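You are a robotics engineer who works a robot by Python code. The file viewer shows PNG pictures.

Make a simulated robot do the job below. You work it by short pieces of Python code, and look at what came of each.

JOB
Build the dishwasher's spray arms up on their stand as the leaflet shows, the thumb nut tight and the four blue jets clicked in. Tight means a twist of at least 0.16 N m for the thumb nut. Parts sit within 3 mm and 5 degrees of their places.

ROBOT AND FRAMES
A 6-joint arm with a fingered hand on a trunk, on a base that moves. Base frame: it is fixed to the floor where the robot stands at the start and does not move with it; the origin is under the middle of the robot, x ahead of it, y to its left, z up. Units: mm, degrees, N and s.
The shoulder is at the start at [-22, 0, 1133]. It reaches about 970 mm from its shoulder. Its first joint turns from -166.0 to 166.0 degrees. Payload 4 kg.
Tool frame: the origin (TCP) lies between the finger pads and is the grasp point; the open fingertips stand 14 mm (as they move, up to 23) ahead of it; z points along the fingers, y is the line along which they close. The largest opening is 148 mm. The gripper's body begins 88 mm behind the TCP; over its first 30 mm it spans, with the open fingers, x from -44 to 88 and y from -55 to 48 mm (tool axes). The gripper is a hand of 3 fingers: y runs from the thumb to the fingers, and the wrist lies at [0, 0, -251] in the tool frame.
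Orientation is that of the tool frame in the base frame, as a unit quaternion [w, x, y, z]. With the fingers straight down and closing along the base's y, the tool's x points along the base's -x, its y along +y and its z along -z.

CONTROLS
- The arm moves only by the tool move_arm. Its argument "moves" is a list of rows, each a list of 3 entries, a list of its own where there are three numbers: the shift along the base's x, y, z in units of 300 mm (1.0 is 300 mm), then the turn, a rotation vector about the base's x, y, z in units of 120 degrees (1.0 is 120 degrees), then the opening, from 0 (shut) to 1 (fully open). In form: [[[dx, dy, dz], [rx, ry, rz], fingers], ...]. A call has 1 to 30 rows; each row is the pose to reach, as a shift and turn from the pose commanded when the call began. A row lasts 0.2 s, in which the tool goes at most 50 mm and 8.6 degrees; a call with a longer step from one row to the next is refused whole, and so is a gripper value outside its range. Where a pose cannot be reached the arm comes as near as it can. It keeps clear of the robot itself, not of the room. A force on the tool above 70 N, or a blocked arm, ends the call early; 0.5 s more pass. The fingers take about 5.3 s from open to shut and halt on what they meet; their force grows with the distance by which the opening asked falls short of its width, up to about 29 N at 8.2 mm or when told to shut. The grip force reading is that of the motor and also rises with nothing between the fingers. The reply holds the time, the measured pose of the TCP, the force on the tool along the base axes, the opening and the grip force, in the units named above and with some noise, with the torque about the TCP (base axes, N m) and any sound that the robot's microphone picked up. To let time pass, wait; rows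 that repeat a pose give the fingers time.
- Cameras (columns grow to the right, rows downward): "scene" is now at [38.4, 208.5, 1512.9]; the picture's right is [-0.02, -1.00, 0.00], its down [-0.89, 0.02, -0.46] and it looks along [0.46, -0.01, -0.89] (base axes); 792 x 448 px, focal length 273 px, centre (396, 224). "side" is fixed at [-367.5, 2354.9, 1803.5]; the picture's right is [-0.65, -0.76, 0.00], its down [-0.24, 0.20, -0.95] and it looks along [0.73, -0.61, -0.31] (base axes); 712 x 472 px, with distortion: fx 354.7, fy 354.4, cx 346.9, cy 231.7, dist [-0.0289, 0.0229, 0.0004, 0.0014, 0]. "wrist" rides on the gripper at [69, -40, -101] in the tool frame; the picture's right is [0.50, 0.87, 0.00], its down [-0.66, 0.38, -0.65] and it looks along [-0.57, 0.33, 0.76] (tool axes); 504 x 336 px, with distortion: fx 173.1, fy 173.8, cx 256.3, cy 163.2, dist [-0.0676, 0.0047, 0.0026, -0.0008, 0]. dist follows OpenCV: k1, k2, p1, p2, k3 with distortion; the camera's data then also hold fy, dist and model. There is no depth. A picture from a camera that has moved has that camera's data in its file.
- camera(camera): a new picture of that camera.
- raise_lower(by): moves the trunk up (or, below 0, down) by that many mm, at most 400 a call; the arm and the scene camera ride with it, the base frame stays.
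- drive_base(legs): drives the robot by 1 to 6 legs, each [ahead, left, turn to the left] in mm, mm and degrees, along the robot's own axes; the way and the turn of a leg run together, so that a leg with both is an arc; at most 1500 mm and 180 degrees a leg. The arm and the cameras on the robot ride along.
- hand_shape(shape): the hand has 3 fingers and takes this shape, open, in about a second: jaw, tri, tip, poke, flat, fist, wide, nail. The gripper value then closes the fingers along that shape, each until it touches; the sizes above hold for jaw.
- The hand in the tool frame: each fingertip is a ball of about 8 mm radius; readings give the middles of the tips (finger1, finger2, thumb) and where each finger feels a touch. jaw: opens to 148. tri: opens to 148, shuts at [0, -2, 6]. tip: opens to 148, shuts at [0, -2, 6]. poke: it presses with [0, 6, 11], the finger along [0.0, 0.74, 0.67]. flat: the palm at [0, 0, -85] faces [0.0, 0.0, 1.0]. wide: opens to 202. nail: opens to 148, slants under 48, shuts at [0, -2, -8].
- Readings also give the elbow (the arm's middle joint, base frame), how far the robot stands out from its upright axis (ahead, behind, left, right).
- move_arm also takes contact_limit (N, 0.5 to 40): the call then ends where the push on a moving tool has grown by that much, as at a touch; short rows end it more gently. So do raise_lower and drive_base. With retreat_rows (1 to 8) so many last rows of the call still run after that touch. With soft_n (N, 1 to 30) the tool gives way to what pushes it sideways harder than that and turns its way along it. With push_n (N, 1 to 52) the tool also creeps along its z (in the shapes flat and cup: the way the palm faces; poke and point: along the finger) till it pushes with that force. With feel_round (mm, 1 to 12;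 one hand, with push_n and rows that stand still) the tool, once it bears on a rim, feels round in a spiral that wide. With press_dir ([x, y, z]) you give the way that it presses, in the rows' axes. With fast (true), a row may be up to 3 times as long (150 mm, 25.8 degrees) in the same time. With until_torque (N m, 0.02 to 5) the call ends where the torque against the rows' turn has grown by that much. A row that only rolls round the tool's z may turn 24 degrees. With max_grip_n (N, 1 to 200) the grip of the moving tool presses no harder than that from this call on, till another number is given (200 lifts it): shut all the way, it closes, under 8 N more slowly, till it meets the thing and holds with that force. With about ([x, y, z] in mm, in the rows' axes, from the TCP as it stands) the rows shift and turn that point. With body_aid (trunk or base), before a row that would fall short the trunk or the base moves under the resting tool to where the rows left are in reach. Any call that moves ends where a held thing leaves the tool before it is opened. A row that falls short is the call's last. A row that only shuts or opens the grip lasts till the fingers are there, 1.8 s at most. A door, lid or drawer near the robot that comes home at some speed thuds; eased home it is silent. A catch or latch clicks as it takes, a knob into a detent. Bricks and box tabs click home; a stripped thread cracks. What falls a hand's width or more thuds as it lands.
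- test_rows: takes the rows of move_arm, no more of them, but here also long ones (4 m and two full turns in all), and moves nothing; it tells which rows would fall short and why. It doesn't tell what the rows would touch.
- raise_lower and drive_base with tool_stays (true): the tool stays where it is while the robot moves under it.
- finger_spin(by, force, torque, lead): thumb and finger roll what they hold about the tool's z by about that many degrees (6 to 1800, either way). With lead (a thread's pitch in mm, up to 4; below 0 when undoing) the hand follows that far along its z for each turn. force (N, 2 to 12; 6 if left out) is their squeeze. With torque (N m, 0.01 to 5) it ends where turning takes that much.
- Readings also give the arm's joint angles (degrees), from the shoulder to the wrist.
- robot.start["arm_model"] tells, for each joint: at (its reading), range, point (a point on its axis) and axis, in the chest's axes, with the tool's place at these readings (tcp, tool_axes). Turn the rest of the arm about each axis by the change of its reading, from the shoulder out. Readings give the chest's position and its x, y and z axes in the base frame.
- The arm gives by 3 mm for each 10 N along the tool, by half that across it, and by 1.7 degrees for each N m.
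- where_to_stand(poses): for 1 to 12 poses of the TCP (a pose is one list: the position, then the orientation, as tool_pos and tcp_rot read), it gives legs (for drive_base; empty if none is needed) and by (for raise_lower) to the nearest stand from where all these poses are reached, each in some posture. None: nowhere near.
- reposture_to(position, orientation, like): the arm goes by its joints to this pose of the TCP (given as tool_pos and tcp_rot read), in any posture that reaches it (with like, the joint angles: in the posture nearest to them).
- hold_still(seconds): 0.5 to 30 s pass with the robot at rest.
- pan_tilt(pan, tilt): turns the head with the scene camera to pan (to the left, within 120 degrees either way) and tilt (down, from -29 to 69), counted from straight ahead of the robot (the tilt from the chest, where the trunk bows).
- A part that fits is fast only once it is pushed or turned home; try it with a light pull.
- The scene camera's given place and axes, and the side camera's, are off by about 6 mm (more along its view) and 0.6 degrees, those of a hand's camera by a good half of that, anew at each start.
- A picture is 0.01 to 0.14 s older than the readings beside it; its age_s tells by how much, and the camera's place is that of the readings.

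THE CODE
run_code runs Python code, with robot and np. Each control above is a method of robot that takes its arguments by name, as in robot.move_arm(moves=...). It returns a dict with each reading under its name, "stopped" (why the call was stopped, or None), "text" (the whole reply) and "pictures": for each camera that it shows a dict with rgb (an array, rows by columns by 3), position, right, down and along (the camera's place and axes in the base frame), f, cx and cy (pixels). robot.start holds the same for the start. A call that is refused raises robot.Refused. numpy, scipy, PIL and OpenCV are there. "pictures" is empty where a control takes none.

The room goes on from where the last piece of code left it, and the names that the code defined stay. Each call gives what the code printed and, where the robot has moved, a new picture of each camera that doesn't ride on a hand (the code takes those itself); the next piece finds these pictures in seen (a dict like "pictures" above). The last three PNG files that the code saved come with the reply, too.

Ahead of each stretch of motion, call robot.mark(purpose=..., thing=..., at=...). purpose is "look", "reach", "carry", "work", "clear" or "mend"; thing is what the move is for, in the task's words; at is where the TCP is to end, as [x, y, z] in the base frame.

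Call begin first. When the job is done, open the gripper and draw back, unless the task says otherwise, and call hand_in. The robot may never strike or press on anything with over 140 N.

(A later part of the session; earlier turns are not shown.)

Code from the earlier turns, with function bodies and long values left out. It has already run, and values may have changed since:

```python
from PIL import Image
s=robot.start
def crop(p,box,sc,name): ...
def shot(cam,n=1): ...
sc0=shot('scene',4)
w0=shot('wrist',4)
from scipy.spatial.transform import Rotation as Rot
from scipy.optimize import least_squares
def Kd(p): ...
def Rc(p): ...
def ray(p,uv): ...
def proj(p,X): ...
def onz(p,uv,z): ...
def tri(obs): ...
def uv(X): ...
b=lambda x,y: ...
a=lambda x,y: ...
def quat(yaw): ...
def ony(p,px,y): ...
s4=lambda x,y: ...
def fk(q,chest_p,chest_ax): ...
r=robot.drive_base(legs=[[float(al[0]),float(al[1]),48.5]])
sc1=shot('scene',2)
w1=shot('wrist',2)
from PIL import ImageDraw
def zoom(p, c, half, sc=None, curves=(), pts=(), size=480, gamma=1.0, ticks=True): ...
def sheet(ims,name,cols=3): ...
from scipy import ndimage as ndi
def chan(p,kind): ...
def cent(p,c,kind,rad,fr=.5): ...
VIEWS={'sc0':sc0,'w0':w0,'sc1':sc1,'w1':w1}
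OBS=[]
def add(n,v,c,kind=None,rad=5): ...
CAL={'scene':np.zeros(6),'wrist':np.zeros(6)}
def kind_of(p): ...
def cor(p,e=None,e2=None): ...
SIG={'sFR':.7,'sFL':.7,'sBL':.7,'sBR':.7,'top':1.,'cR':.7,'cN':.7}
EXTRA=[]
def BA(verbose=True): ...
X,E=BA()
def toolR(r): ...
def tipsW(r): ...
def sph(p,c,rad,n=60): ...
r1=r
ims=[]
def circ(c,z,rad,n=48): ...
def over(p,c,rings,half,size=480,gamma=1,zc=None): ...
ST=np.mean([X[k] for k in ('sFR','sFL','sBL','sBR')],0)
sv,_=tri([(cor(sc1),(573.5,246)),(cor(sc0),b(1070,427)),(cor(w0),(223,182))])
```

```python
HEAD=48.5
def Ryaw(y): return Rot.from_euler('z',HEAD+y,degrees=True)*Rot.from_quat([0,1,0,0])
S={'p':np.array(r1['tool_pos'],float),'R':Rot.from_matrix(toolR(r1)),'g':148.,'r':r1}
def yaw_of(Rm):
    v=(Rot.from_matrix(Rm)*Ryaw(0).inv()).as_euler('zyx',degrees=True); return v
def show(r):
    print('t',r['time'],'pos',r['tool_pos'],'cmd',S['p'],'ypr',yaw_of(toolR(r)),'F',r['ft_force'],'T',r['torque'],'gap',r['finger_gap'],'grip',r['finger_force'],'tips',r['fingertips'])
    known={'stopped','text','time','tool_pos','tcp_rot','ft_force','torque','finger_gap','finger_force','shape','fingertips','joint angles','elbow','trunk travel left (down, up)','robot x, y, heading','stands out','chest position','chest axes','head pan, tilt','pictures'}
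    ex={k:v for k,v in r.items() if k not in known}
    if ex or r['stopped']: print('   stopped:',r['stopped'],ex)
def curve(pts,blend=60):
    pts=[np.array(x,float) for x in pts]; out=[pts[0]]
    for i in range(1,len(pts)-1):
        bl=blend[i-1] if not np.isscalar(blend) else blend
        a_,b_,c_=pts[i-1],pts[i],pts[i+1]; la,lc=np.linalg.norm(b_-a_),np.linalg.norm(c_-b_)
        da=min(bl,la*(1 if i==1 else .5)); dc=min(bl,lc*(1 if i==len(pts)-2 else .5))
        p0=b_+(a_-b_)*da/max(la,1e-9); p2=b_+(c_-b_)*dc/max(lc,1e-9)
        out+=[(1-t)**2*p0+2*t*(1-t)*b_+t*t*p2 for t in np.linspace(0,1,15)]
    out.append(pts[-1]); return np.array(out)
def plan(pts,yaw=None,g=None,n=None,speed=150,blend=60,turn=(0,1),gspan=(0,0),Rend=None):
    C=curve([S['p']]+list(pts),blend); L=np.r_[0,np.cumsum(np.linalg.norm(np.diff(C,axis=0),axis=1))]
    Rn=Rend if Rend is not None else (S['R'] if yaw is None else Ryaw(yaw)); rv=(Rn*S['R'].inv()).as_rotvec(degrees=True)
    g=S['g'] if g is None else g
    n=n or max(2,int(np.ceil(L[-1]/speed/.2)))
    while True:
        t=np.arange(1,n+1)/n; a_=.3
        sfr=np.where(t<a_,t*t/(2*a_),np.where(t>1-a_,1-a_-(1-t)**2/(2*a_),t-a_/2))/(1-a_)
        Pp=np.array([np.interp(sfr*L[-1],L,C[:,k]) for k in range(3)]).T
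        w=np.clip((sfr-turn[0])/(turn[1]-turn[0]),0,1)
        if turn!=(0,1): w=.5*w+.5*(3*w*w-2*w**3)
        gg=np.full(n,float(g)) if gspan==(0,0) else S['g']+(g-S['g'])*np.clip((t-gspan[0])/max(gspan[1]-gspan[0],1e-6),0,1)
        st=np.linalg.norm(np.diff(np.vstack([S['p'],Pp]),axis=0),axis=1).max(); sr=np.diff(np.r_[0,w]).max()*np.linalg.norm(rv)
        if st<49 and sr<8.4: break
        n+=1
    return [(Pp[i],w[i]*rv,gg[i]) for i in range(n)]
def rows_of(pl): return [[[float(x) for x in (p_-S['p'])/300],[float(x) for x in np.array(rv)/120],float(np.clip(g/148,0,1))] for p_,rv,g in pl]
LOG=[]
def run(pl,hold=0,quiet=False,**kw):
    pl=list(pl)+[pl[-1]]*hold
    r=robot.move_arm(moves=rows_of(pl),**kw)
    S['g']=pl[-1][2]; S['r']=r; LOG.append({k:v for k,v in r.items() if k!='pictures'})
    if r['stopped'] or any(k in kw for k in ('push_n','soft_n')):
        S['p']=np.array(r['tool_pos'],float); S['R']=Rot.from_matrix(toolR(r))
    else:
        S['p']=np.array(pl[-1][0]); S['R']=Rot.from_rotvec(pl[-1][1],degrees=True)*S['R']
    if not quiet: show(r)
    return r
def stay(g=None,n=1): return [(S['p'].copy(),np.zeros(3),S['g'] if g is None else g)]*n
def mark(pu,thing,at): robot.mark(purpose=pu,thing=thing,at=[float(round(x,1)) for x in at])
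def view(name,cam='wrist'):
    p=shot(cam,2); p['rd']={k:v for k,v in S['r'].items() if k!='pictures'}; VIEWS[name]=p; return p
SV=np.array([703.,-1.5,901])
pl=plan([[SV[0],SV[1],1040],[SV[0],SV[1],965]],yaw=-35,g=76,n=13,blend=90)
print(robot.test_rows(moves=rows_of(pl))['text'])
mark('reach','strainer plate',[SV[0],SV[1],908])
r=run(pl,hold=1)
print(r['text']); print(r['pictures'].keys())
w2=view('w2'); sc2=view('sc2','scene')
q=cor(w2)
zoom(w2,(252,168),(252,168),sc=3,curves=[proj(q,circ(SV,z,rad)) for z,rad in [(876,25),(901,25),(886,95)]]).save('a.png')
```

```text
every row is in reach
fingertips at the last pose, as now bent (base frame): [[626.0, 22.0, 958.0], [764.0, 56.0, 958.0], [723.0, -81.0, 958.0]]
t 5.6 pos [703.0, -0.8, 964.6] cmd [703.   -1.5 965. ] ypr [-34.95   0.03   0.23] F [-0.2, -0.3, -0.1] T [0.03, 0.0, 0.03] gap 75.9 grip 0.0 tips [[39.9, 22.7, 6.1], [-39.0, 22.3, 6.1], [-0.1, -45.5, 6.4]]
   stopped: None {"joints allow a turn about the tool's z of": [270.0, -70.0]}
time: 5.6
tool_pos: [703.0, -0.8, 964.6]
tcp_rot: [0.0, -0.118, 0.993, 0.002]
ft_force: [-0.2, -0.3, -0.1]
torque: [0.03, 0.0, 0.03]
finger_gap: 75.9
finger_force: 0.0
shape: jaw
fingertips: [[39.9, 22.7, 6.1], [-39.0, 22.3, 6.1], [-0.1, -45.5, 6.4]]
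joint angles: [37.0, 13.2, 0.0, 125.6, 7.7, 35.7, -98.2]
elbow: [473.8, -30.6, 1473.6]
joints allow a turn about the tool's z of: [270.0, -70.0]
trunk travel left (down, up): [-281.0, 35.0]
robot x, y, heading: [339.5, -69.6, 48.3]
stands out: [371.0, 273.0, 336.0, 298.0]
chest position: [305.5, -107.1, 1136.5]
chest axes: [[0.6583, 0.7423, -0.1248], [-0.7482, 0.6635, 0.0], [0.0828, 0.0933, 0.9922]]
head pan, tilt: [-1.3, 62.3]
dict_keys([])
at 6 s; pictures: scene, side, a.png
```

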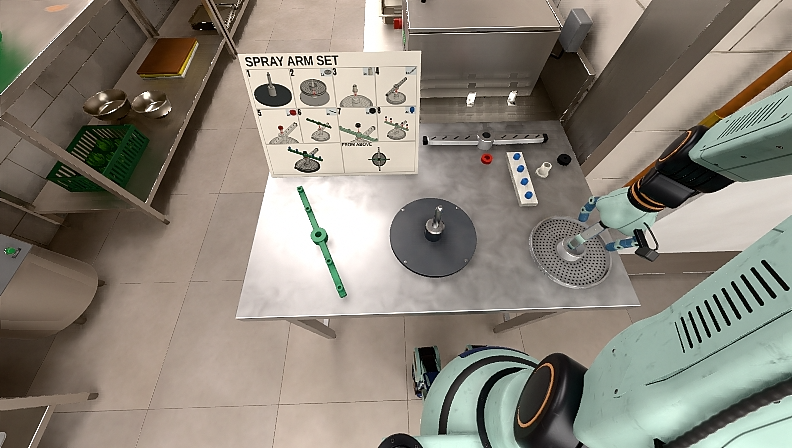

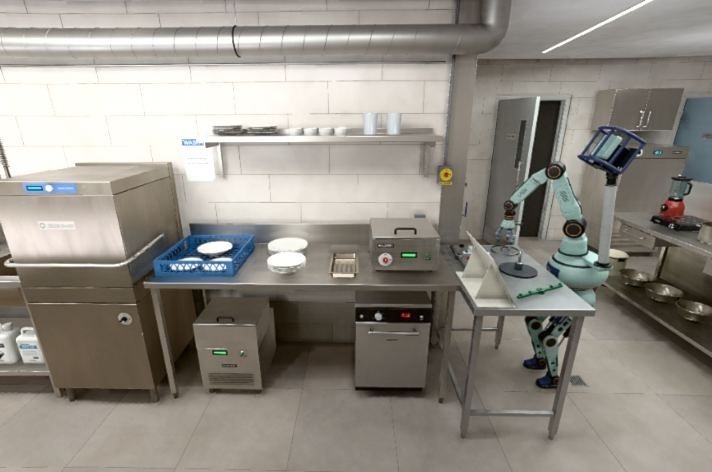

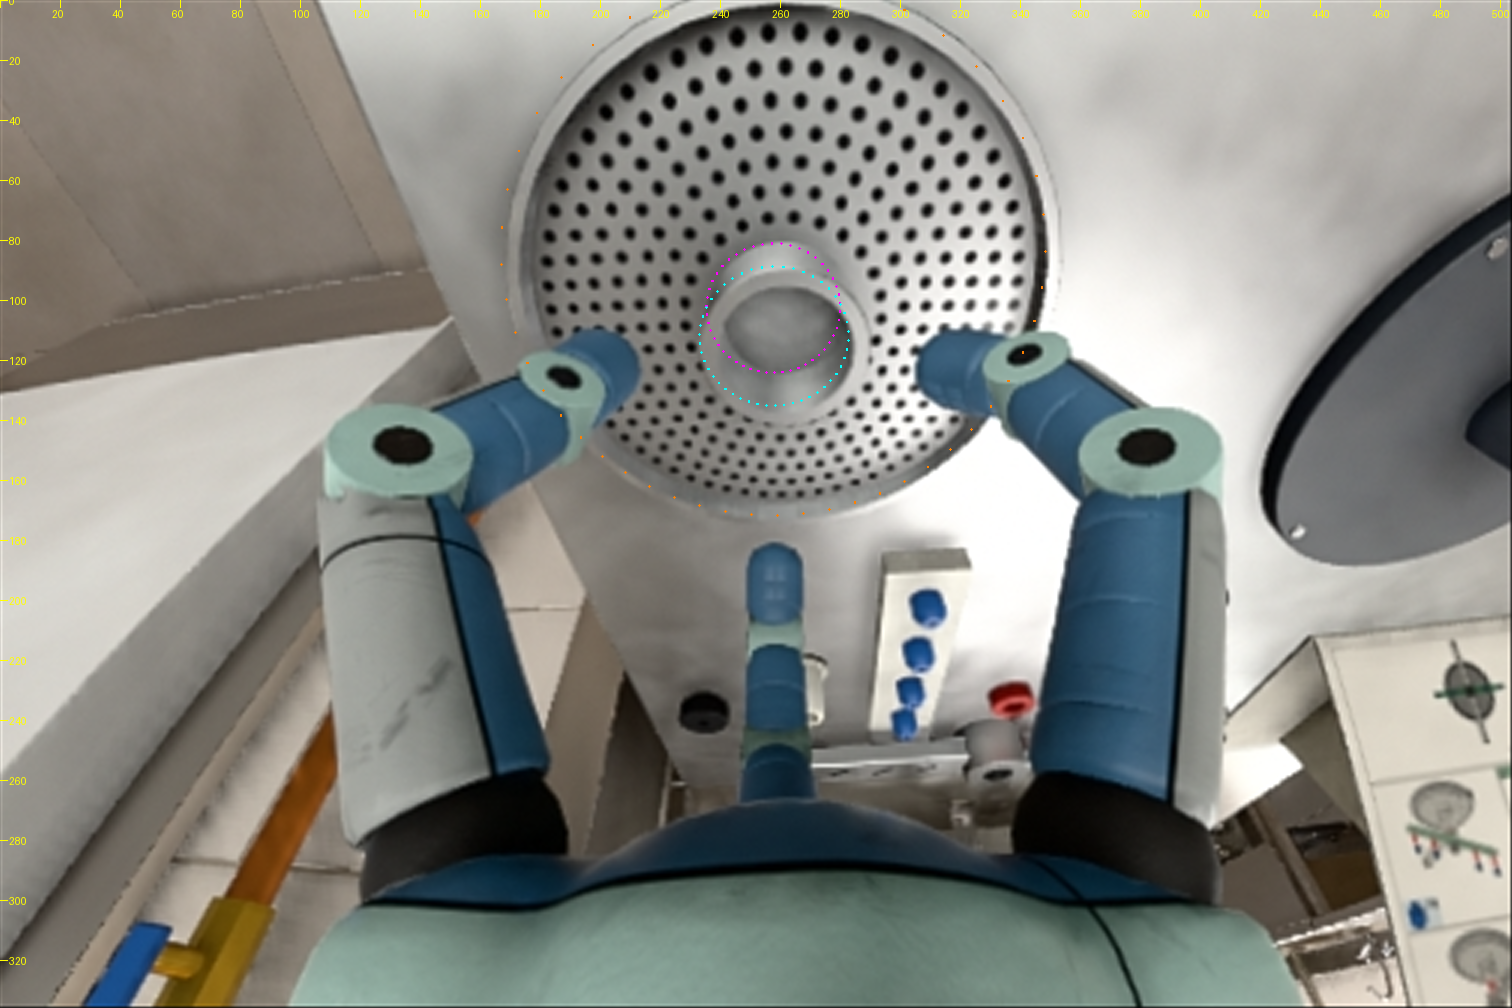

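```python
for n,c,rad in [('j4',(309,202.5),8),('j3',(306,218),7),('j2',(303,231),6),('j1',(301,241),5.5)]: add(n,'w2',c,'blue',rad)
add('red','w2',(336.7,233),'red',11); add('nut','w2',(234,237),'dark',12); add('hub','w2',(332,257.7),'dark',5.5)
add('sFR','w2',(498.6,82.6)); add('sBR','w2',(432.5,176.8))
X,E=BA()
def cv(v): return cor(VIEWS[v],None,E.get(v))
def blobs(p,mask_fn,sig,thr):
    g=chan(p,'dark'); d=ndi.gaussian_filter(g,sig)-ndi.gaussian_filter(g,sig*2.2)
    mx=(d==ndi.maximum_filter(d,3))&(d>thr); out=[]
    for y,x in zip(*np.nonzero(mx)):
        if 1<y<d.shape[0]-2 and 1<x<d.shape[1]-2:
            dx=.5*(d[y,x-1]-d[y,x+1])/(d[y,x-1]-2*d[y,x]+d[y,x+1]); dy=.5*(d[y-1,x]-d[y+1,x])/(d[y-1,x]-2*d[y,x]+d[y+1,x]); out.append((x+dx,y+dy))
    out=np.array(out); return out[mask_fn(out)]
zt=X['cR'][2]+3
def inS(v): 
    def f(o):
        rr=np.linalg.norm(onz(cv(v),o,zt)[:,:2]-[702,2],axis=1); return (rr>30)&(rr<80)
    return f
B={v:blobs(VIEWS[v],inS(v),sg,10) for v,sg in [('w2',1.6),('w1',1.),('sc1',.8)]}
im=Image.new('RGB',(1000,1000),'white'); d=ImageDraw.Draw(im)
for v,col in [('w2','red'),('w1','blue'),('sc1','green')]:
    for x in onz(cv(v),B[v],zt):
        q_=(x[:2]-[702,2])*5.5+500; d.ellipse([q_[0]-3,q_[1]-3,q_[0]+3,q_[1]+3],fill=col)
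im.save('a.png')
```

```text
cost 16.354117617573706 171
{'scene': array([-1.35, -4.29,  3.9 ,  0.26,  0.1 ,  0.26]), 'wrist': array([-0.87,  0.14,  1.15, -0.11,  0.14, -0.32])} {'scene': array([2.11, 2.42, 3.13, 0.15, 0.15, 0.2 ]), 'wrist': array([1.6 , 1.88, 2.6 , 0.12, 0.13, 0.18])}
bush [864.67 181.89 914.72] [527.07 709.17 914.72] [2.41 2.22 3.59]
cN [ 18.66 421.97 875.04] [-265.63  328.4   875.04] [1.79 2.21 4.04]
cR [ 706.3  -183.82  875.05] [650.79 330.34 875.05] [3.93 2.51 4.04]
ghub [272.5  451.9  899.95] [-95.35 519.02 899.95] [1.5  1.71 4.45]
hub [833.97 370.82 913.14] [378.9  830.33 913.14] [1.89 2.34 3.3 ]
j1 [842.39 262.03 901.22] [457.28 754.44 901.22] [1.92 2.2  3.19]
j2 [813.5  228.7  901.38] [457.73 710.33 901.38] [1.85 2.08 3.19]
j3 [783.48 194.78 901.2 ] [457.72 665.03 901.2 ] [1.78 1.96 3.18]
j4 [753.51 160.95 901.14] [457.7  619.84 901.14] [1.71 1.84 3.17]
nut [944.81 162.61 890.12] [599.87 747.84 890.12] [2.87 2.47 3.42]
red [786.02 322.28 886.47] [375.15 762.21 886.47] [1.75 2.11 3.28]
sBL [479.88 363.25 889.9 ] [118.72 590.04 889.9 ] [1.65 1.74 3.13]
sBR [588.46 267.44 889.91] [263.52 590.23 889.91] [1.44 1.88 3.12]
sFL [383.18 253.86 889.9 ] [118.77 444.03 889.9 ] [1.55 1.6  3.13]
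sFR [492.66 158.55 889.84] [263.92 445.2  889.84] [1.26 1.43 3.11]
top [ 484.91  258.97 1020.25] [ 191.58  515.27 1020.25] [1.8  1.88 3.61]
at 6 s; pictures: a.png
```

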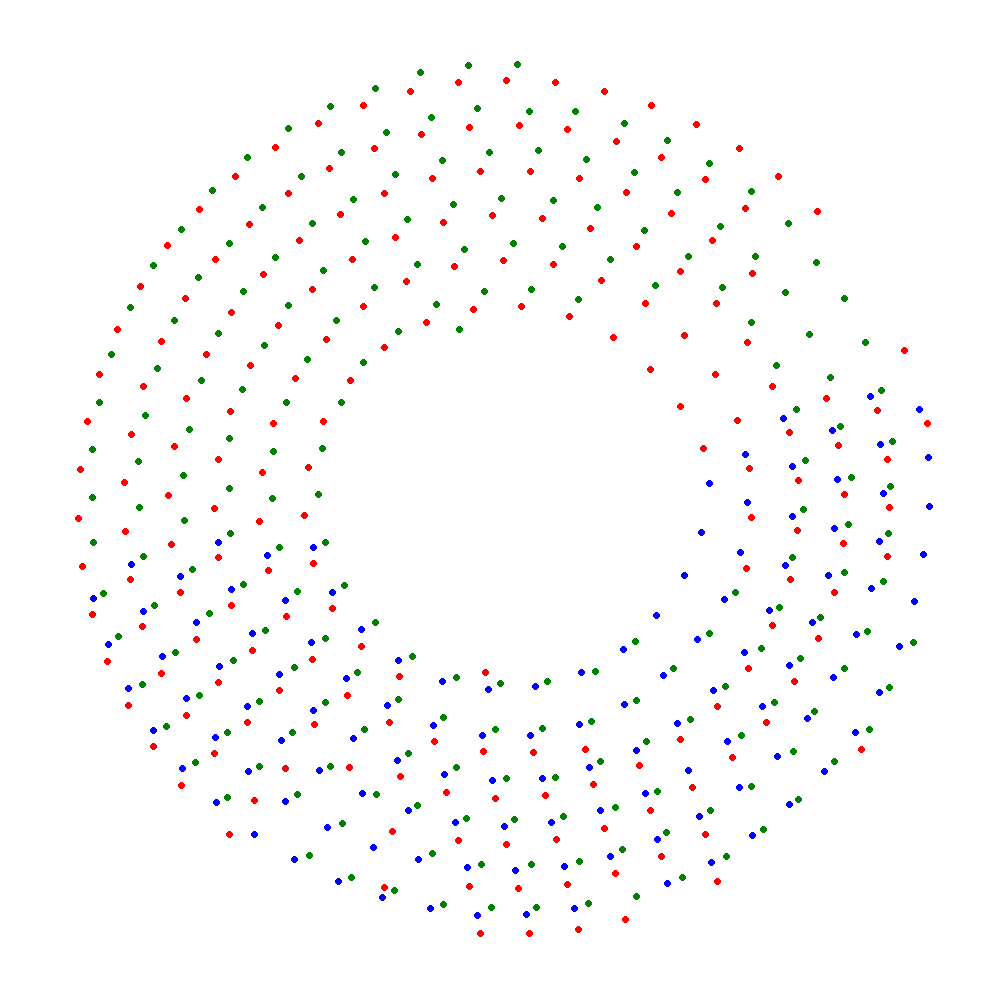

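```python
from scipy.spatial import cKDTree
zt=881.3
W_={v:onz(cv(v),B[v],zt)[:,:2] for v in B}
k=0
cand=[]
for i,x in enumerate(W_['w2']):
    d1,i1=cKDTree(W_['w1']).query(x); d2,i2=cKDTree(W_['sc1']).query(x)
    if d2<1.5: cand.append((i,i1 if d1<1.5 else None,i2))
print(len(cand))
sel=[cand[0]]
for _ in range(15): sel.append(max(cand,key=lambda c:min(np.linalg.norm(W_['w2'][c[0]]-W_['w2'][s_[0]]) for s_ in sel)))
for k,(i,i1,i2) in enumerate(sel):
    add(f'zh{k}','w2',B['w2'][i]); add(f'zh{k}','sc1',B['sc1'][i2])
    if i1 is not None: add(f'zh{k}','w1',B['w1'][i1])
def flatholes(C,E,X):
    z=np.array([X[n][2] for n in X if n.startswith('zh')]); return (z-z.mean())/.1
EXTRA[:]=[flatholes]
X,E=BA()
zt=np.mean([X[n][2] for n in X if n.startswith('zh')])
Wp=onz(cv('w2'),B['w2'],zt)[:,:2]
def f(x):
    rr=np.linalg.norm(Wp-x[:2],axis=1); return rr-x[2]-x[3]*np.round((rr-x[2])/x[3])
so=least_squares(f,[702,2.5,36,8.2],loss='soft_l1',f_scale=.2); print(so.x,np.std(so.fun),zt)
SV=np.r_[so.x[:2],zt]; q=cv('w2')
zoom(w2,(262,110),45,size=1100,curves=[proj(q,circ(SV,z,rad)) for z,rad in [(zt,26.5),(zt+25,26.5),(zt+25,22),(zt-3,22)]]).save('a.png')
```

```text
3
cost 16.847851556740697 283
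{'scene': array([-1.03, -4.53,  3.6 ,  0.25,  0.09,  0.22]), 'wrist': array([-1.33,  0.04,  1.04, -0.14,  0.16, -0.33])} {'scene': array([2.03, 2.33, 2.87, 0.15, 0.15, 0.18]), 'wrist': array([1.42, 1.86, 2.56, 0.11, 0.13, 0.17])}
bush [865.24 182.11 914.68] [527.36 709.72 914.68] [2.25 2.03 3.51]
cN [ 18.51 421.81 874.75] [-265.64  328.19  874.75] [1.73 2.12 4.01]
cR [ 707.31 -184.09  874.76] [651.72 330.8  874.76] [3.71 2.17 4.02]
ghub [272.55 451.92 899.7 ] [-95.32 519.07 899.7 ] [1.5  1.71 4.42]
hub [834.41 371.14 913.12] [379.01 830.87 913.12] [1.77 2.19 3.27]
j1 [842.97 262.32 901.1 ] [457.53 755.04 901.1 ] [1.76 2.04 3.16]
j2 [814.06 228.94 901.25] [457.99 710.88 901.25] [1.69 1.92 3.16]
j3 [784.01 194.96 901.07] [458.   665.52 901.07] [1.64 1.81 3.15]
j4 [754.01 161.07 901.01] [457.99 620.25 901.01] [1.59 1.69 3.14]
nut [945.82 162.9  889.84] [600.44 748.73 889.84] [2.53 2.23 3.35]
red [786.45 322.53 886.41] [375.3  762.68 886.41] [1.63 1.98 3.26]
sBL [480.1  363.29 889.88] [118.85 590.22 889.88] [1.6  1.72 3.12]
sBR [588.67 267.44 889.9 ] [263.68 590.36 889.9 ] [1.4  1.85 3.12]
sFL [383.39 253.75 889.88] [119.   444.08 889.88] [1.52 1.56 3.13]
sFR [492.85 158.33 889.82] [264.22 445.16 889.82] [1.22 1.33 3.1 ]
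top [ 485.22  258.98 1020.23] [ 191.8   515.48 1020.23] [1.72 1.87 3.6 ]
zh0 [700.1   53.07 882.73] [489.18 503.64 882.73] [1.6  1.46 3.17]
zh1 [727.6   55.39 882.72] [508.24 523.6  882.72] [1.71 1.53 3.17]
zh10 [700.1   53.07 882.73] [489.18 503.64 882.73] [1.6  1.46 3.17]
zh11 [700.1   53.07 882.73] [489.18 503.64 882.73] [1.6  1.46 3.17]
zh12 [700.1   53.07 882.73] [489.18 503.64 882.73] [1.6  1.46 3.17]
zh13 [700.1   53.07 882.73] [489.18 503.64 882.73] [1.6  1.46 3.17]
zh14 [700.1   53.07 882.73] [489.18 503.64 882.73] [1.6  1.46 3.17]
zh15 [700.1   53.07 882.73] [489.18 503.64 882.73] [1.6  1.46 3.17]
zh2 [709.    52.62 882.72] [496.14 509.21 882.72] [1.64 1.48 3.17]
zh3 [700.1   53.07 882.73] [489.18 503.64 882.73] [1.6  1.46 3.17]
zh4 [700.1   53.07 882.73] [489.18 503.64 882.73] [1.6  1.46 3.17]
zh5 [700.1   53.07 882.73] [489.18 503.64 882.73] [1.6  1.46 3.17]
zh6 [700.1   53.07 882.73] [489.18 503.64 882.73] [1.6  1.46 3.17]
zh7 [700.1   53.07 882.73] [489.18 503.64 882.73] [1.6  1.46 3.17]
zh8 [700.1   53.07 882.73] [489.18 503.64 882.73] [1.6  1.46 3.17]
zh9 [700.1   53.07 882.73] [489.18 503.64 882.73] [1.6  1.46 3.17]
[702.14   1.49  35.7    8.03] 0.3581653148208701 882.7244485925785
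at 6 s; pictures: a.png
```

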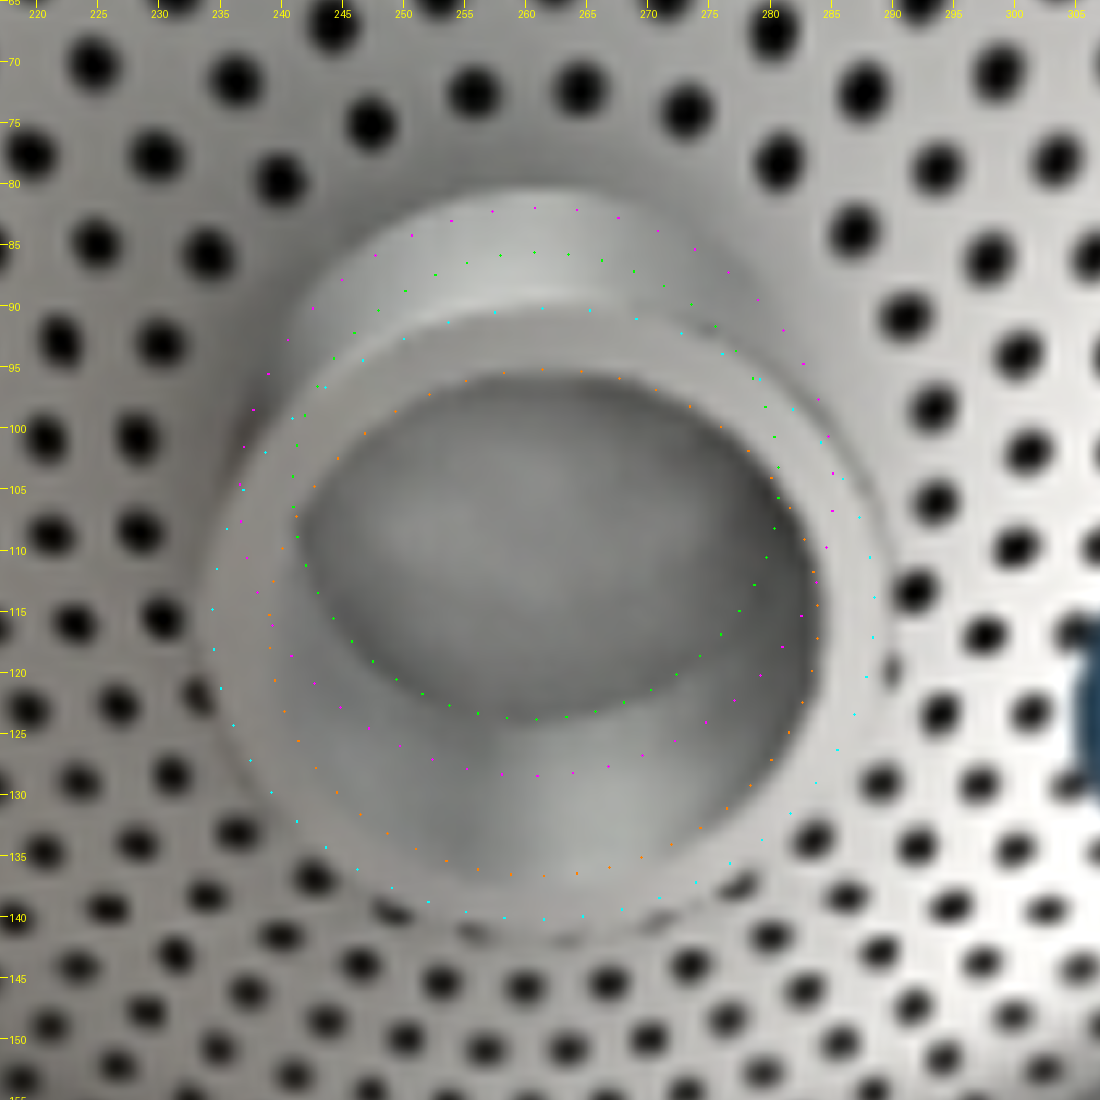

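```python
def match(A_,B_,off=None):
    off=np.zeros(2) if off is None else off
    T=cKDTree(B_)
    for it in range(6):
        d_,i_=T.query(A_+off); ok=d_<3.5; off=np.median(B_[i_[ok]]-A_[ok],0)
    d_,i_=T.query(A_+off); print('off',off,(d_<1.2).sum()); return np.where(d_<1.2,i_,-1)
W_={v:onz(cv(v),B[v],zt)[:,:2] for v in B}
m1=match(W_['w2'],W_['w1']); m2=match(W_['w2'],W_['sc1'])
good=np.abs(f(so.x))<.5
cand=[(i,m1[i],m2[i]) for i in range(len(m1)) if m2[i]>=0 and good[i]]
sel=[cand[0]]
for _ in range(15): sel.append(max(cand,key=lambda c:min(np.linalg.norm(W_['w2'][c[0]]-W_['w2'][s_[0]]) for s_ in sel)))
OBS[:]=[o for o in OBS if not o[0].startswith('zh')]
for k,(i,i1,i2) in enumerate(sel):
    add(f'zh{k}','w2',B['w2'][i]); add(f'zh{k}','sc1',B['sc1'][i2])
    if i1>=0: add(f'zh{k}','w1',B['w1'][i1])
X,E=BA()
zt=np.mean([X[n][2] for n in X if n.startswith('zh')])
Wp=onz(cv('w2'),B['w2'],zt)[:,:2]
so=least_squares(f,[702,2.5,36,8.2],loss='soft_l1',f_scale=.2); print(so.x,np.median(np.abs(so.fun)),zt)
SV=np.r_[so.x[:2],zt]; q=cv('w2')
zoom(w2,(262,110),45,size=800,curves=[proj(q,circ(SV,z,rad,90)) for z,rad in [(zt,27.5),(zt+26,27.5),(zt+26,22.5),(zt-3,22.5)]]).save('a.png')
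```

```text
off [ 0.05 -0.12] 78
off [-0.28 -1.24] 160
cost 22.429172832426577 267
{'scene': array([-0.69, -3.42,  5.6 ,  0.34,  0.02,  0.07]), 'wrist': array([-1.79,  0.74,  1.81, -0.09,  0.25, -0.45])} {'scene': array([1.88, 2.15, 2.88, 0.13, 0.14, 0.18]), 'wrist': array([1.27, 1.87, 2.61, 0.1 , 0.12, 0.17])}
bush [866.74 184.26 912.74] [527.05 712.32 912.74] [2.13 1.97 3.49]
cN [ 18.73 420.56 874.73] [-264.65  327.39  874.73] [1.71 2.08 4.  ]
cR [ 707.79 -181.8   874.73] [650.57 332.84 874.73] [3.67 2.09 4.01]
ghub [272.53 452.3  897.85] [-95.59 519.34 897.85] [1.51 1.67 4.34]
hub [834.82 373.31 911.74] [377.88 832.76 911.74] [1.7  2.08 3.26]
j1 [843.89 264.48 899.53] [456.79 757.26 899.53] [1.61 1.94 3.14]
j2 [815.   230.96 899.67] [457.36 713.01 899.67] [1.55 1.84 3.14]
j3 [784.96 196.84 899.5 ] [457.47 667.56 899.5 ] [1.49 1.74 3.13]
j4 [754.95 162.79 899.43] [457.55 622.17 899.43] [1.44 1.64 3.12]
nut [948.02 165.34 887.81] [600.46 752.01 887.81] [2.23 2.16 3.3 ]
red [786.88 324.49 885.  ] [374.32 764.44 885.  ] [1.56 1.88 3.25]
sBL [479.83 364.04 889.08] [118.15 590.59 889.08] [1.61 1.68 3.14]
sBR [588.58 268.36 889.08] [263.   591.   889.08] [1.4  1.82 3.14]
sFL [383.52 254.32 889.08] [118.72 444.6  889.08] [1.52 1.54 3.14]
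sFR [492.74 158.85 889.03] [263.78 445.47 889.03] [1.23 1.35 3.12]
top [ 485.08  259.8  1019.42] [ 191.16  516.   1019.42] [1.72 1.83 3.61]
zh0 [648.59 -51.36 881.09] [519.79 391.3  881.09] [1.44 1.37 3.05]
zh1 [740.67  69.   881.09] [509.01 542.46 881.09] [1.49 1.54 3.05]
zh10 [629.17  21.02 881.08] [457.29 432.64 881.08] [1.3  1.3  3.05]
zh11 [707.08  78.23 881.08] [477.74 527.12 881.08] [1.4  1.47 3.05]
zh12 [740.87  37.92 881.08] [529.75 519.31 881.08] [1.53 1.53 3.05]
zh13 [657.59 -23.33 881.09] [507.97 418.26 881.09] [1.42 1.37 3.05]
zh14 [753.77 -11.16 881.09] [571.93 491.11 881.09] [1.64 1.55 3.05]
zh15 [724.79 -54.19 881.09] [578.74 439.67 881.09] [1.65 1.51 3.05]
zh2 [747.21 -39.51 881.08] [585.81 465.53 881.08] [1.7  1.56 3.05]
zh3 [645.09  51.66 881.08] [448.91 466.14 881.08] [1.3  1.33 3.05]
zh4 [771.07  11.04 881.08] [570.18 519.2  881.08] [1.65 1.59 3.05]
zh5 [703.53 -74.21 881.08] [576.09 410.59 881.08] [1.62 1.48 3.05]
zh6 [667.23   3.5  881.09] [497.41 444.74 881.09] [1.4  1.38 3.05]
zh7 [699.11  45.83 881.08] [493.24 497.57 881.08] [1.42 1.44 3.05]
zh8 [628.32 -13.35 881.08] [479.43 406.33 881.08] [1.34 1.31 3.05]
zh9 [697.43 -33.29 881.08] [544.41 437.2  881.08] [1.53 1.45 3.05]
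[703.24   2.08  35.95   8.09] 0.0767706627277569 881.0834814225564
at 6 s; pictures: a.png
```

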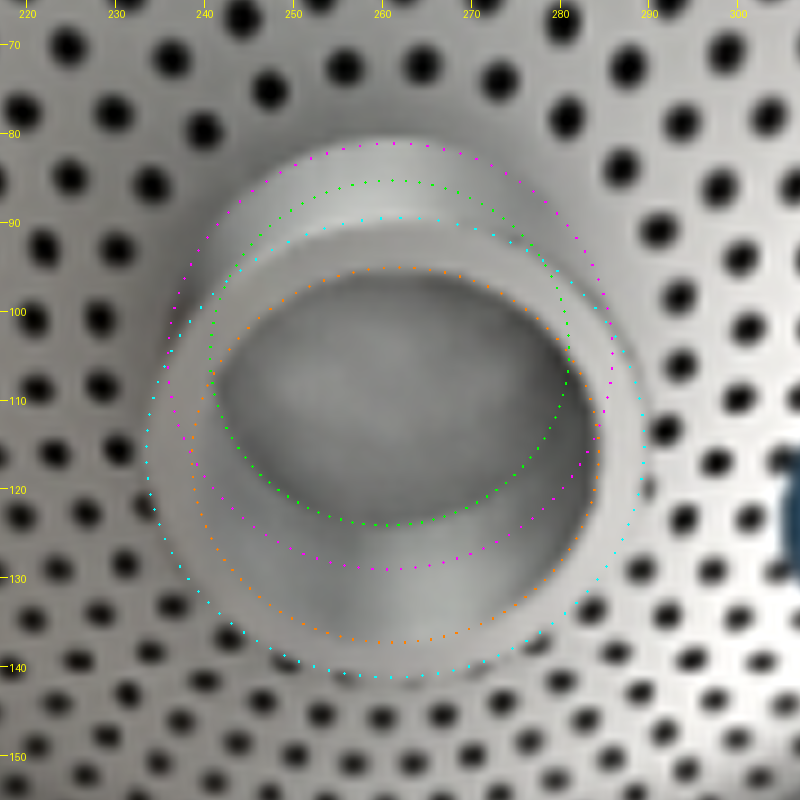

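```python
ims=[]
for pv in (w2,sc2):
    for t in tipsW(w2['rd']): ims.append(zoom(pv,proj(pv,t),22 if pv is w2 else 10,curves=[sph(pv,t,8),sph(cor(pv),t,8)]))
sheet(ims,'a.png')
Rt=toolR(w2['rd']); print(Rt.T@(w2['position']-w2['rd']['tool_pos']),'\n',(Rt.T@Rc(w2)).round(4).tolist())
Rt=toolR(r1); print(Rt.T@(w1['position']-r1['tool_pos']),'\n',(Rt.T@Rc(w1)).round(4).tolist())
Rt=toolR(s); print(Rt.T@(w0['position']-s['tool_pos']),'\n',(Rt.T@Rc(w0)).round(4).tolist())
```

```text
[  65.73  -39.91 -100.59] 
 [[0.4992, -0.6547, -0.5676], [0.8665, 0.3771, 0.3272], [-0.0002, -0.6551, 0.7555]]
[  68.76  -41.23 -100.9 ] 
 [[0.5, -0.6554, -0.5661], [0.866, 0.3789, 0.3261], [0.0008, -0.6533, 0.7571]]
[  68.3  -39.9 -100.6] 
 [[0.4993, -0.6546, -0.5676], [0.8664, 0.3781, 0.3262], [0.0011, -0.6546, 0.756]]
at 6 s; pictures: a.png
```

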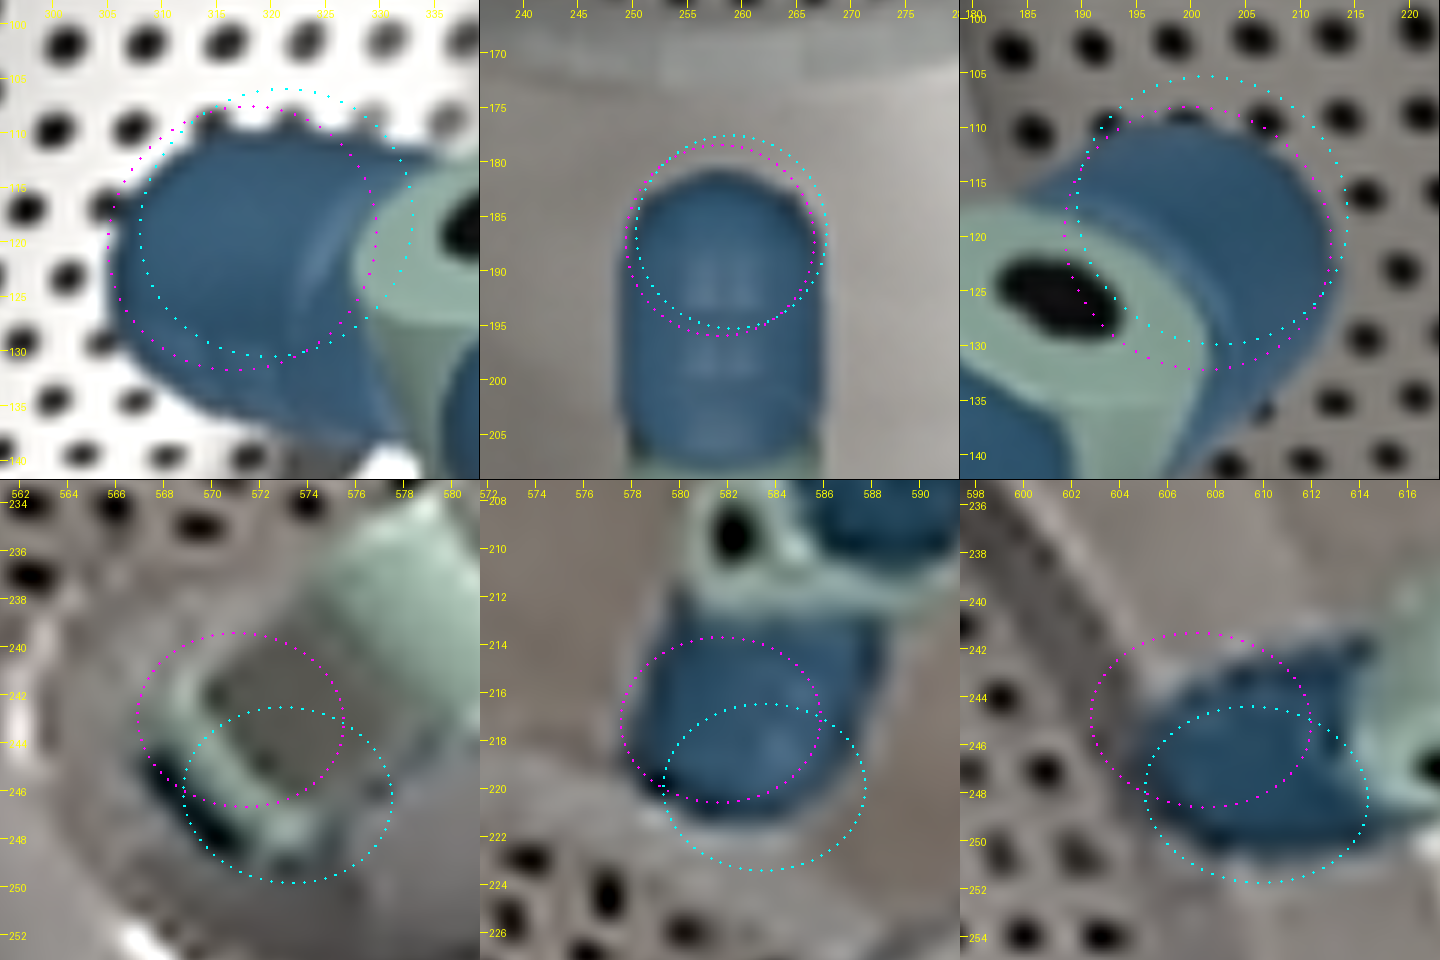

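```python
import time
PC=np.array([68.9,-39.8,-100.7]); 
a_=np.radians(40.87); e_=np.array([np.cos(np.radians(150)),np.sin(np.radians(150)),0])
RCm=np.array([[.5,np.sqrt(.75),0],np.cos(a_)*e_+[0,0,-np.sin(a_)],np.sin(a_)*e_+[0,0,np.cos(a_)]]).T
def toolpose(p):
    Rt=Rc(p)@RCm.T; return np.array(p['position'])-Rt@PC,Rt
print('w2',toolpose(w2)[0],yaw_of(toolpose(w2)[1]),w2['age_s'],sc2['position'],sc1['position'])
for i in range(5):
    p=robot.camera(camera='wrist')['pictures']['wrist']; t_,R_=toolpose(p); p2=robot.camera(camera='scene')['pictures']['scene']
    print(t_,yaw_of(R_),p['age_s'],p2['position'],cent(p,(264.5,72),'dark',4),cent(w2,(264.5,72),'dark',4)); time.sleep(.3)
```

```text
w2 [706.22  -0.13 964.57] [-35.    -0.01   0.28] 0.032 [ 209.5   97.9 1512.9] [ 207.7   97.7 1512.7]
[706.22  -0.13 964.57] [-35.    -0.01   0.28] 0.032 [ 209.5   97.9 1512.9] [264.45  72.35] [264.45  72.34]
[706.22  -0.13 964.57] [-35.    -0.01   0.28] 0.032 [ 209.5   97.9 1512.9] [264.46  72.34] [264.45  72.34]
[706.22  -0.13 964.57] [-35.    -0.01   0.28] 0.032 [ 209.5   97.9 1512.9] [264.46  72.35] [264.45  72.34]
[706.22  -0.13 964.57] [-35.    -0.01   0.28] 0.032 [ 209.5   97.9 1512.9] [264.46  72.35] [264.45  72.34]
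[706.22  -0.13 964.57] [-35.    -0.01   0.28] 0.032 [ 209.5   97.9 1512.9] [264.47  72.34] [264.45  72.34]
at 6 s; pictures: none, as the robot has not moved
```

```python
for i in range(3):
    r=robot.hold_still(seconds=.5); S['r']=r
    p=robot.camera(camera='wrist')['pictures']['wrist']; t_,R_=toolpose(p)
    print(r['time'],r['tool_pos'],t_,yaw_of(R_),r['chest position'],r['robot x, y, heading'],r['ft_force'],onz(cor(p),cent(p,(264.5,72),'dark',4),zt),onz(cor(w2),cent(w2,(264.5,72),'dark',4),zt))
```

```text
6.1 [703.1, -0.8, 964.8] [706.22  -0.09 964.8 ] [-34.95  -0.04   0.27] [305.4, -107.2, 1136.5] [339.5, -69.6, 48.3] [0.2, 0.0, -0.7] [675.59 -20.12 881.08] [675.63 -20.2  881.08]
6.6 [703.1, -0.8, 964.8] [706.21  -0.09 964.79] [-34.94  -0.04   0.27] [305.4, -107.2, 1136.5] [339.5, -69.6, 48.3] [0.6, -0.1, 0.1] [675.6  -20.13 881.08] [675.63 -20.2  881.08]
7.1 [703.1, -0.8, 964.8] [706.21  -0.09 964.79] [-34.94  -0.03   0.27] [305.4, -107.2, 1136.5] [339.5, -69.6, 48.3] [0.1, 0.7, 0.5] [675.56 -20.14 881.08] [675.63 -20.2  881.08]
at 7 s; pictures: scene, side
```

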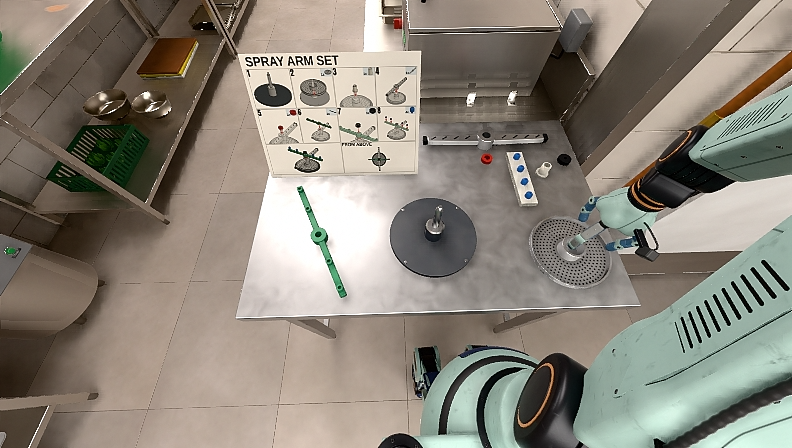

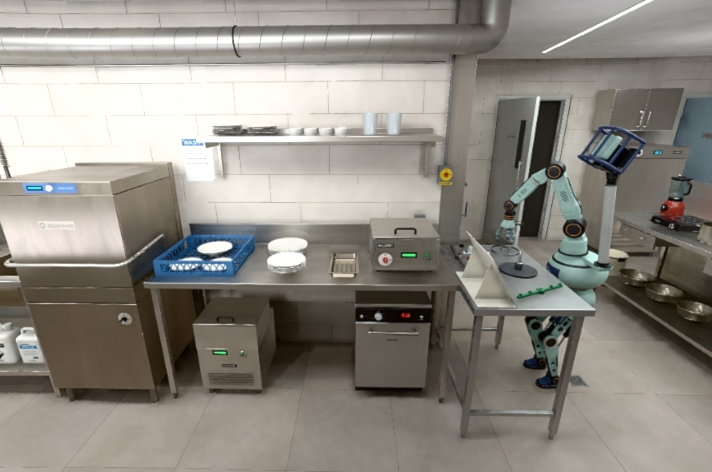

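```python
TIPOBS=[(np.array(w2['rd']['fingertips']),np.array([(318.5,122.7),(258,190),(200.3,122.3)]))]
def camT(e=None):
    q=dict(w2); q['position']=PC.copy(); q['right'],q['down'],q['along']=RCm.T; return cor(q,e)
def tipres(C,E,X):
    q=camT(C['wrist']); return np.concatenate([((proj(q,t)-o)/.7).ravel() for t,o in TIPOBS])
EXTRA[:]=[flatholes,tipres]
import io,contextlib
def BAq(keys=('top','cR','zh0','j4','red')):
    b_=io.StringIO()
    with contextlib.redirect_stdout(b_): X,E=BA()
    L=b_.getvalue().split('\n'); print('\n'.join(L[:2]+[l for l in L[2:] if l.split(' ')[0] in keys])); return X,E
keep=w2['position'].copy()
w2['position']=np.array(w2['rd']['tool_pos'])+toolpose(w2)[1]@PC
X,E=BAq(); print(E['w2'])
w2['position']=keep
X,E=BAq(); print(E['w2'])
print(fk(r['joint angles'],np.array(r['chest position']),r['chest axes'])[0], fk(r1['joint angles'],np.array(r1['chest position']),r1['chest axes'])[0],r1['tool_pos'],toolpose(w1)[0])
ims=[]
for pv,pw,rd in ((sc1,w1,r1),(sc2,w2,w2['rd'])):
    t_,R_=toolpose(pw)
    for t,t2 in zip(tipsW(rd),np.array(rd['fingertips'])@R_.T+t_): ims.append(zoom(pv,proj(pv,t),12,curves=[sph(cor(pv),t,8.4),sph(cor(pv),t2,8.4)]))
sheet(ims,'a.png')
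```

```text
cost 23.96924115057321 273
{'scene': array([-1.19, -4.03,  8.39,  0.21,  0.05,  0.3 ]), 'wrist': array([-2.57,  0.1 ,  3.95,  0.05,  0.36, -0.16])} {'scene': array([1.85, 1.88, 1.57, 0.13, 0.13, 0.13]), 'wrist': array([0.41, 0.38, 0.82, 0.09, 0.12, 0.12])}
cR [ 701.37 -180.19  876.64] [644.69 329.79 876.64] [3.   1.69 2.64]
j4 [752.84 161.73 897.78] [456.67 619.97 897.78] [0.85 0.83 1.17]
red [784.85 322.5  883.7 ] [374.12 761.6  883.7 ] [1.15 1.14 1.38]
top [ 484.76  259.46 1018.06] [ 191.14  515.54 1018.06] [1.47 1.63 2.28]
zh0 [646.16 -51.51 879.42] [518.07 389.58 879.42] [0.66 0.62 1.1 ]
[-0.37 -0.02  0.14  0.03 -0.03 -0.01]
cost 22.99647076991824 273
{'scene': array([-0.57, -3.07,  7.26,  0.31,  0.01,  0.06]), 'wrist': array([-2.35, -0.12,  3.58, -0.05,  0.26, -0.46])} {'scene': array([1.85, 1.87, 1.56, 0.13, 0.13, 0.13]), 'wrist': array([0.4 , 0.38, 0.82, 0.09, 0.12, 0.12])}
cR [ 708.56 -181.99  872.47] [651.27 333.2  872.47] [3.05 1.67 2.65]
j4 [755.63 162.92 897.19] [457.98 622.72 897.19] [0.83 0.84 1.18]
red [787.53 324.69 882.7 ] [374.68 765.01 882.7 ] [1.12 1.16 1.39]
top [ 485.63  259.94 1017.28] [ 191.47  516.47 1017.28] [1.47 1.64 2.29]
zh0 [649.22 -51.44 878.89] [520.32 391.66 878.89] [0.68 0.61 1.11]
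[-0.15 -0.32 -0.06  0.06 -0.01  0.  ]
[704.65   0.41 964.16] [ 621.98  128.16 1205.18] [621.6, 127.4, 1203.9] [ 622.82  126.4  1203.99]
at 7 s; pictures: a.png
```

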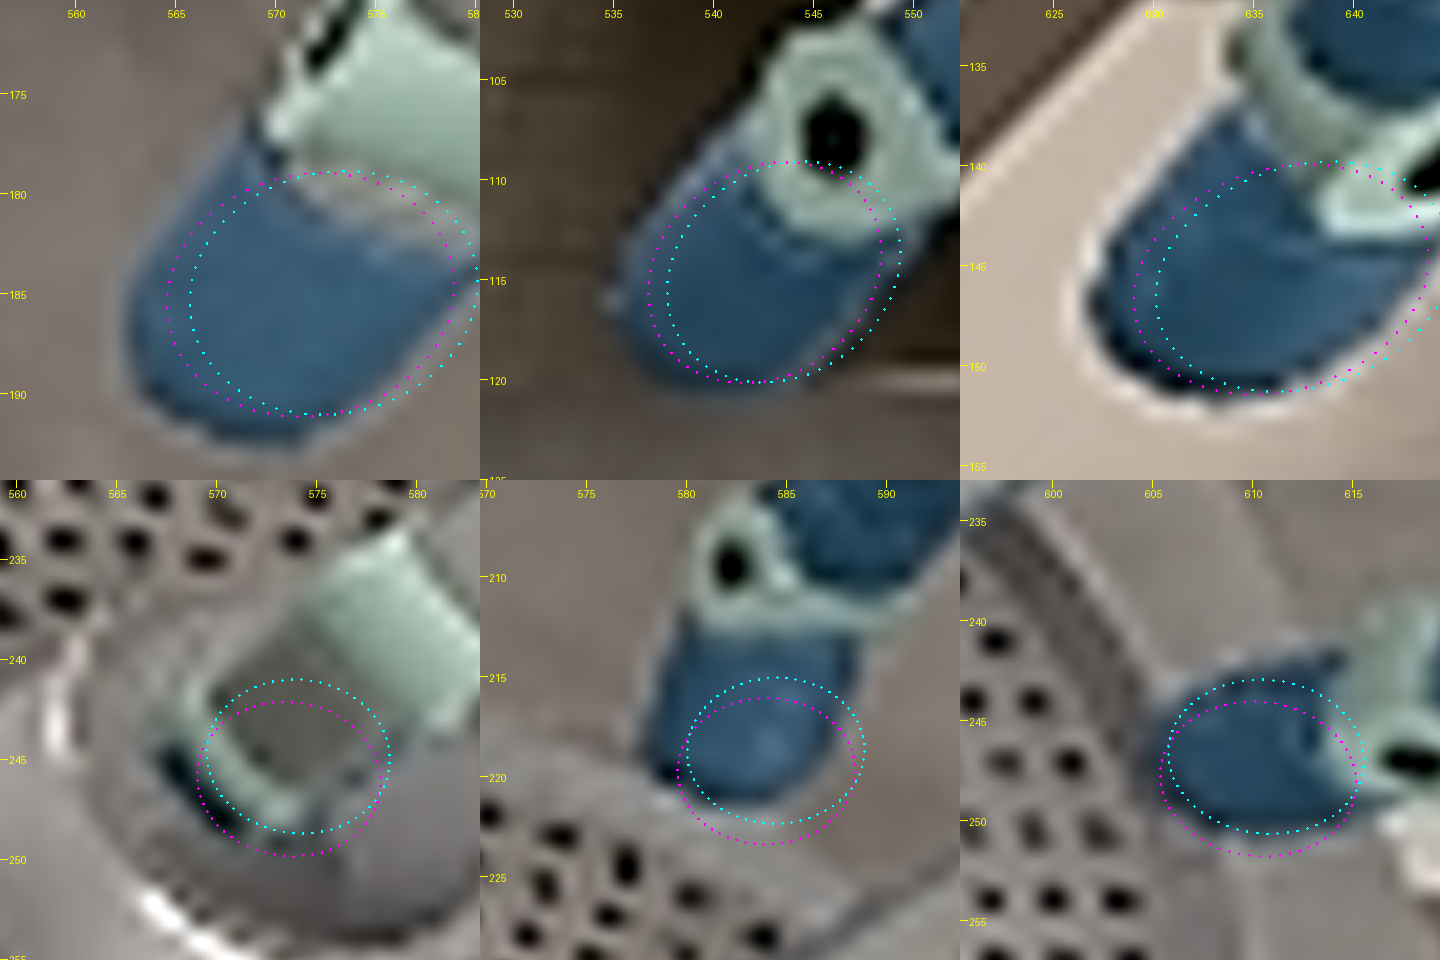

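```python
zt=np.mean([X[n][2] for n in X if n.startswith('zh')])
Wp=onz(cor(w2),B['w2'],zt)[:,:2]
so=least_squares(f,[704,2.5,36.3,8.2],loss='soft_l1',f_scale=.2); print(so.x,np.median(np.abs(so.fun)),zt)
RINGS=so.x[2:].copy()
SV=np.r_[so.x[:2],zt]
goal=S['p']+(SV+[0,0,26.3]-toolpose(w2)[0]); print(goal)
mark('reach','strainer plate',goal)
r=run(plan([goal],n=5,g=66,gspan=(.5,1)))
w3=view('w3')
r=run(stay(0),max_grip_n=20)
print(r['text'])
w4=view('w4')
print(toolpose(w3)[0],toolpose(w4)[0])
sheet([zoom(w,(256,150),(160,150),sc=2.5) for w in (w3,w4)],'a.png')
```

```text
[704.2    2.61  36.04   8.11] 0.07725244749849214 878.8839865020441
[700.99   1.24 905.61]
t 8.6 pos [702.4, 2.5, 904.3] cmd [700.99   1.24 905.61] ypr [-34.95   0.03   0.23] F [-0.5, -0.2, -0.9] T [0.02, -0.01, 0.0] gap 65.0 grip 0.0 tips [[34.2, 20.0, 5.7], [-34.4, 20.4, 5.9], [0.0, -41.0, 6.3]]
   stopped: None {"joints allow a turn about the tool's z of": [270.0, -70.0]}
t 10.2 pos [702.4, 2.5, 903.9] cmd [700.99   1.24 905.61] ypr [-34.95   0.03   0.23] F [-0.4, -0.4, -0.6] T [-0.02, 0.03, 0.0] gap 50.5 grip 20.4 tips [[29.9, 18.6, 6.0], [-24.6, 14.4, 5.2], [0.1, -33.8, 5.0]]
   stopped: None {'mean force': [0.14, -0.04, 0.12], 'touch': [[25.4, 14.8, 6.8], [-20.1, 13.2, 5.4], [0.6, -29.5, 4.2]], "joints allow a turn about the tool's z of": [270.0, -70.0]}
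time: 10.2
tool_pos: [702.4, 2.5, 903.9]
tcp_rot: [0.0, -0.118, 0.993, 0.002]
ft_force: [-0.4, -0.4, -0.6]
mean force: [0.14, -0.04, 0.12]
torque: [-0.02, 0.03, 0.0]
finger_gap: 50.5
finger_force: 20.4
shape: jaw
fingertips: [[29.9, 18.6, 6.0], [-24.6, 14.4, 5.2], [0.1, -33.8, 5.0]]
touch: [[25.4, 14.8, 6.8], [-20.1, 13.2, 5.4], [0.6, -29.5, 4.2]]
joint angles: [35.9, 21.0, 0.0, 127.3, 9.9, 26.2, -99.8]
elbow: [517.4, -18.6, 1449.2]
joints allow a turn about the tool's z of: [270.0, -70.0]
trunk travel left (down, up): [-281.0, 35.0]
robot x, y, heading: [339.4, -69.6, 48.3]
stands out: [363.0, 273.0, 336.0, 290.0]
chest position: [305.5, -107.2, 1136.4]
chest axes: [[0.6583, 0.7423, -0.1248], [-0.7481, 0.6635, 0.0], [0.0829, 0.0934, 0.9922]]
head pan, tilt: [-1.3, 62.3]
[701.57   2.24 906.26] [701.63   2.14 905.83]
at 10 s; pictures: scene, side, a.png
```

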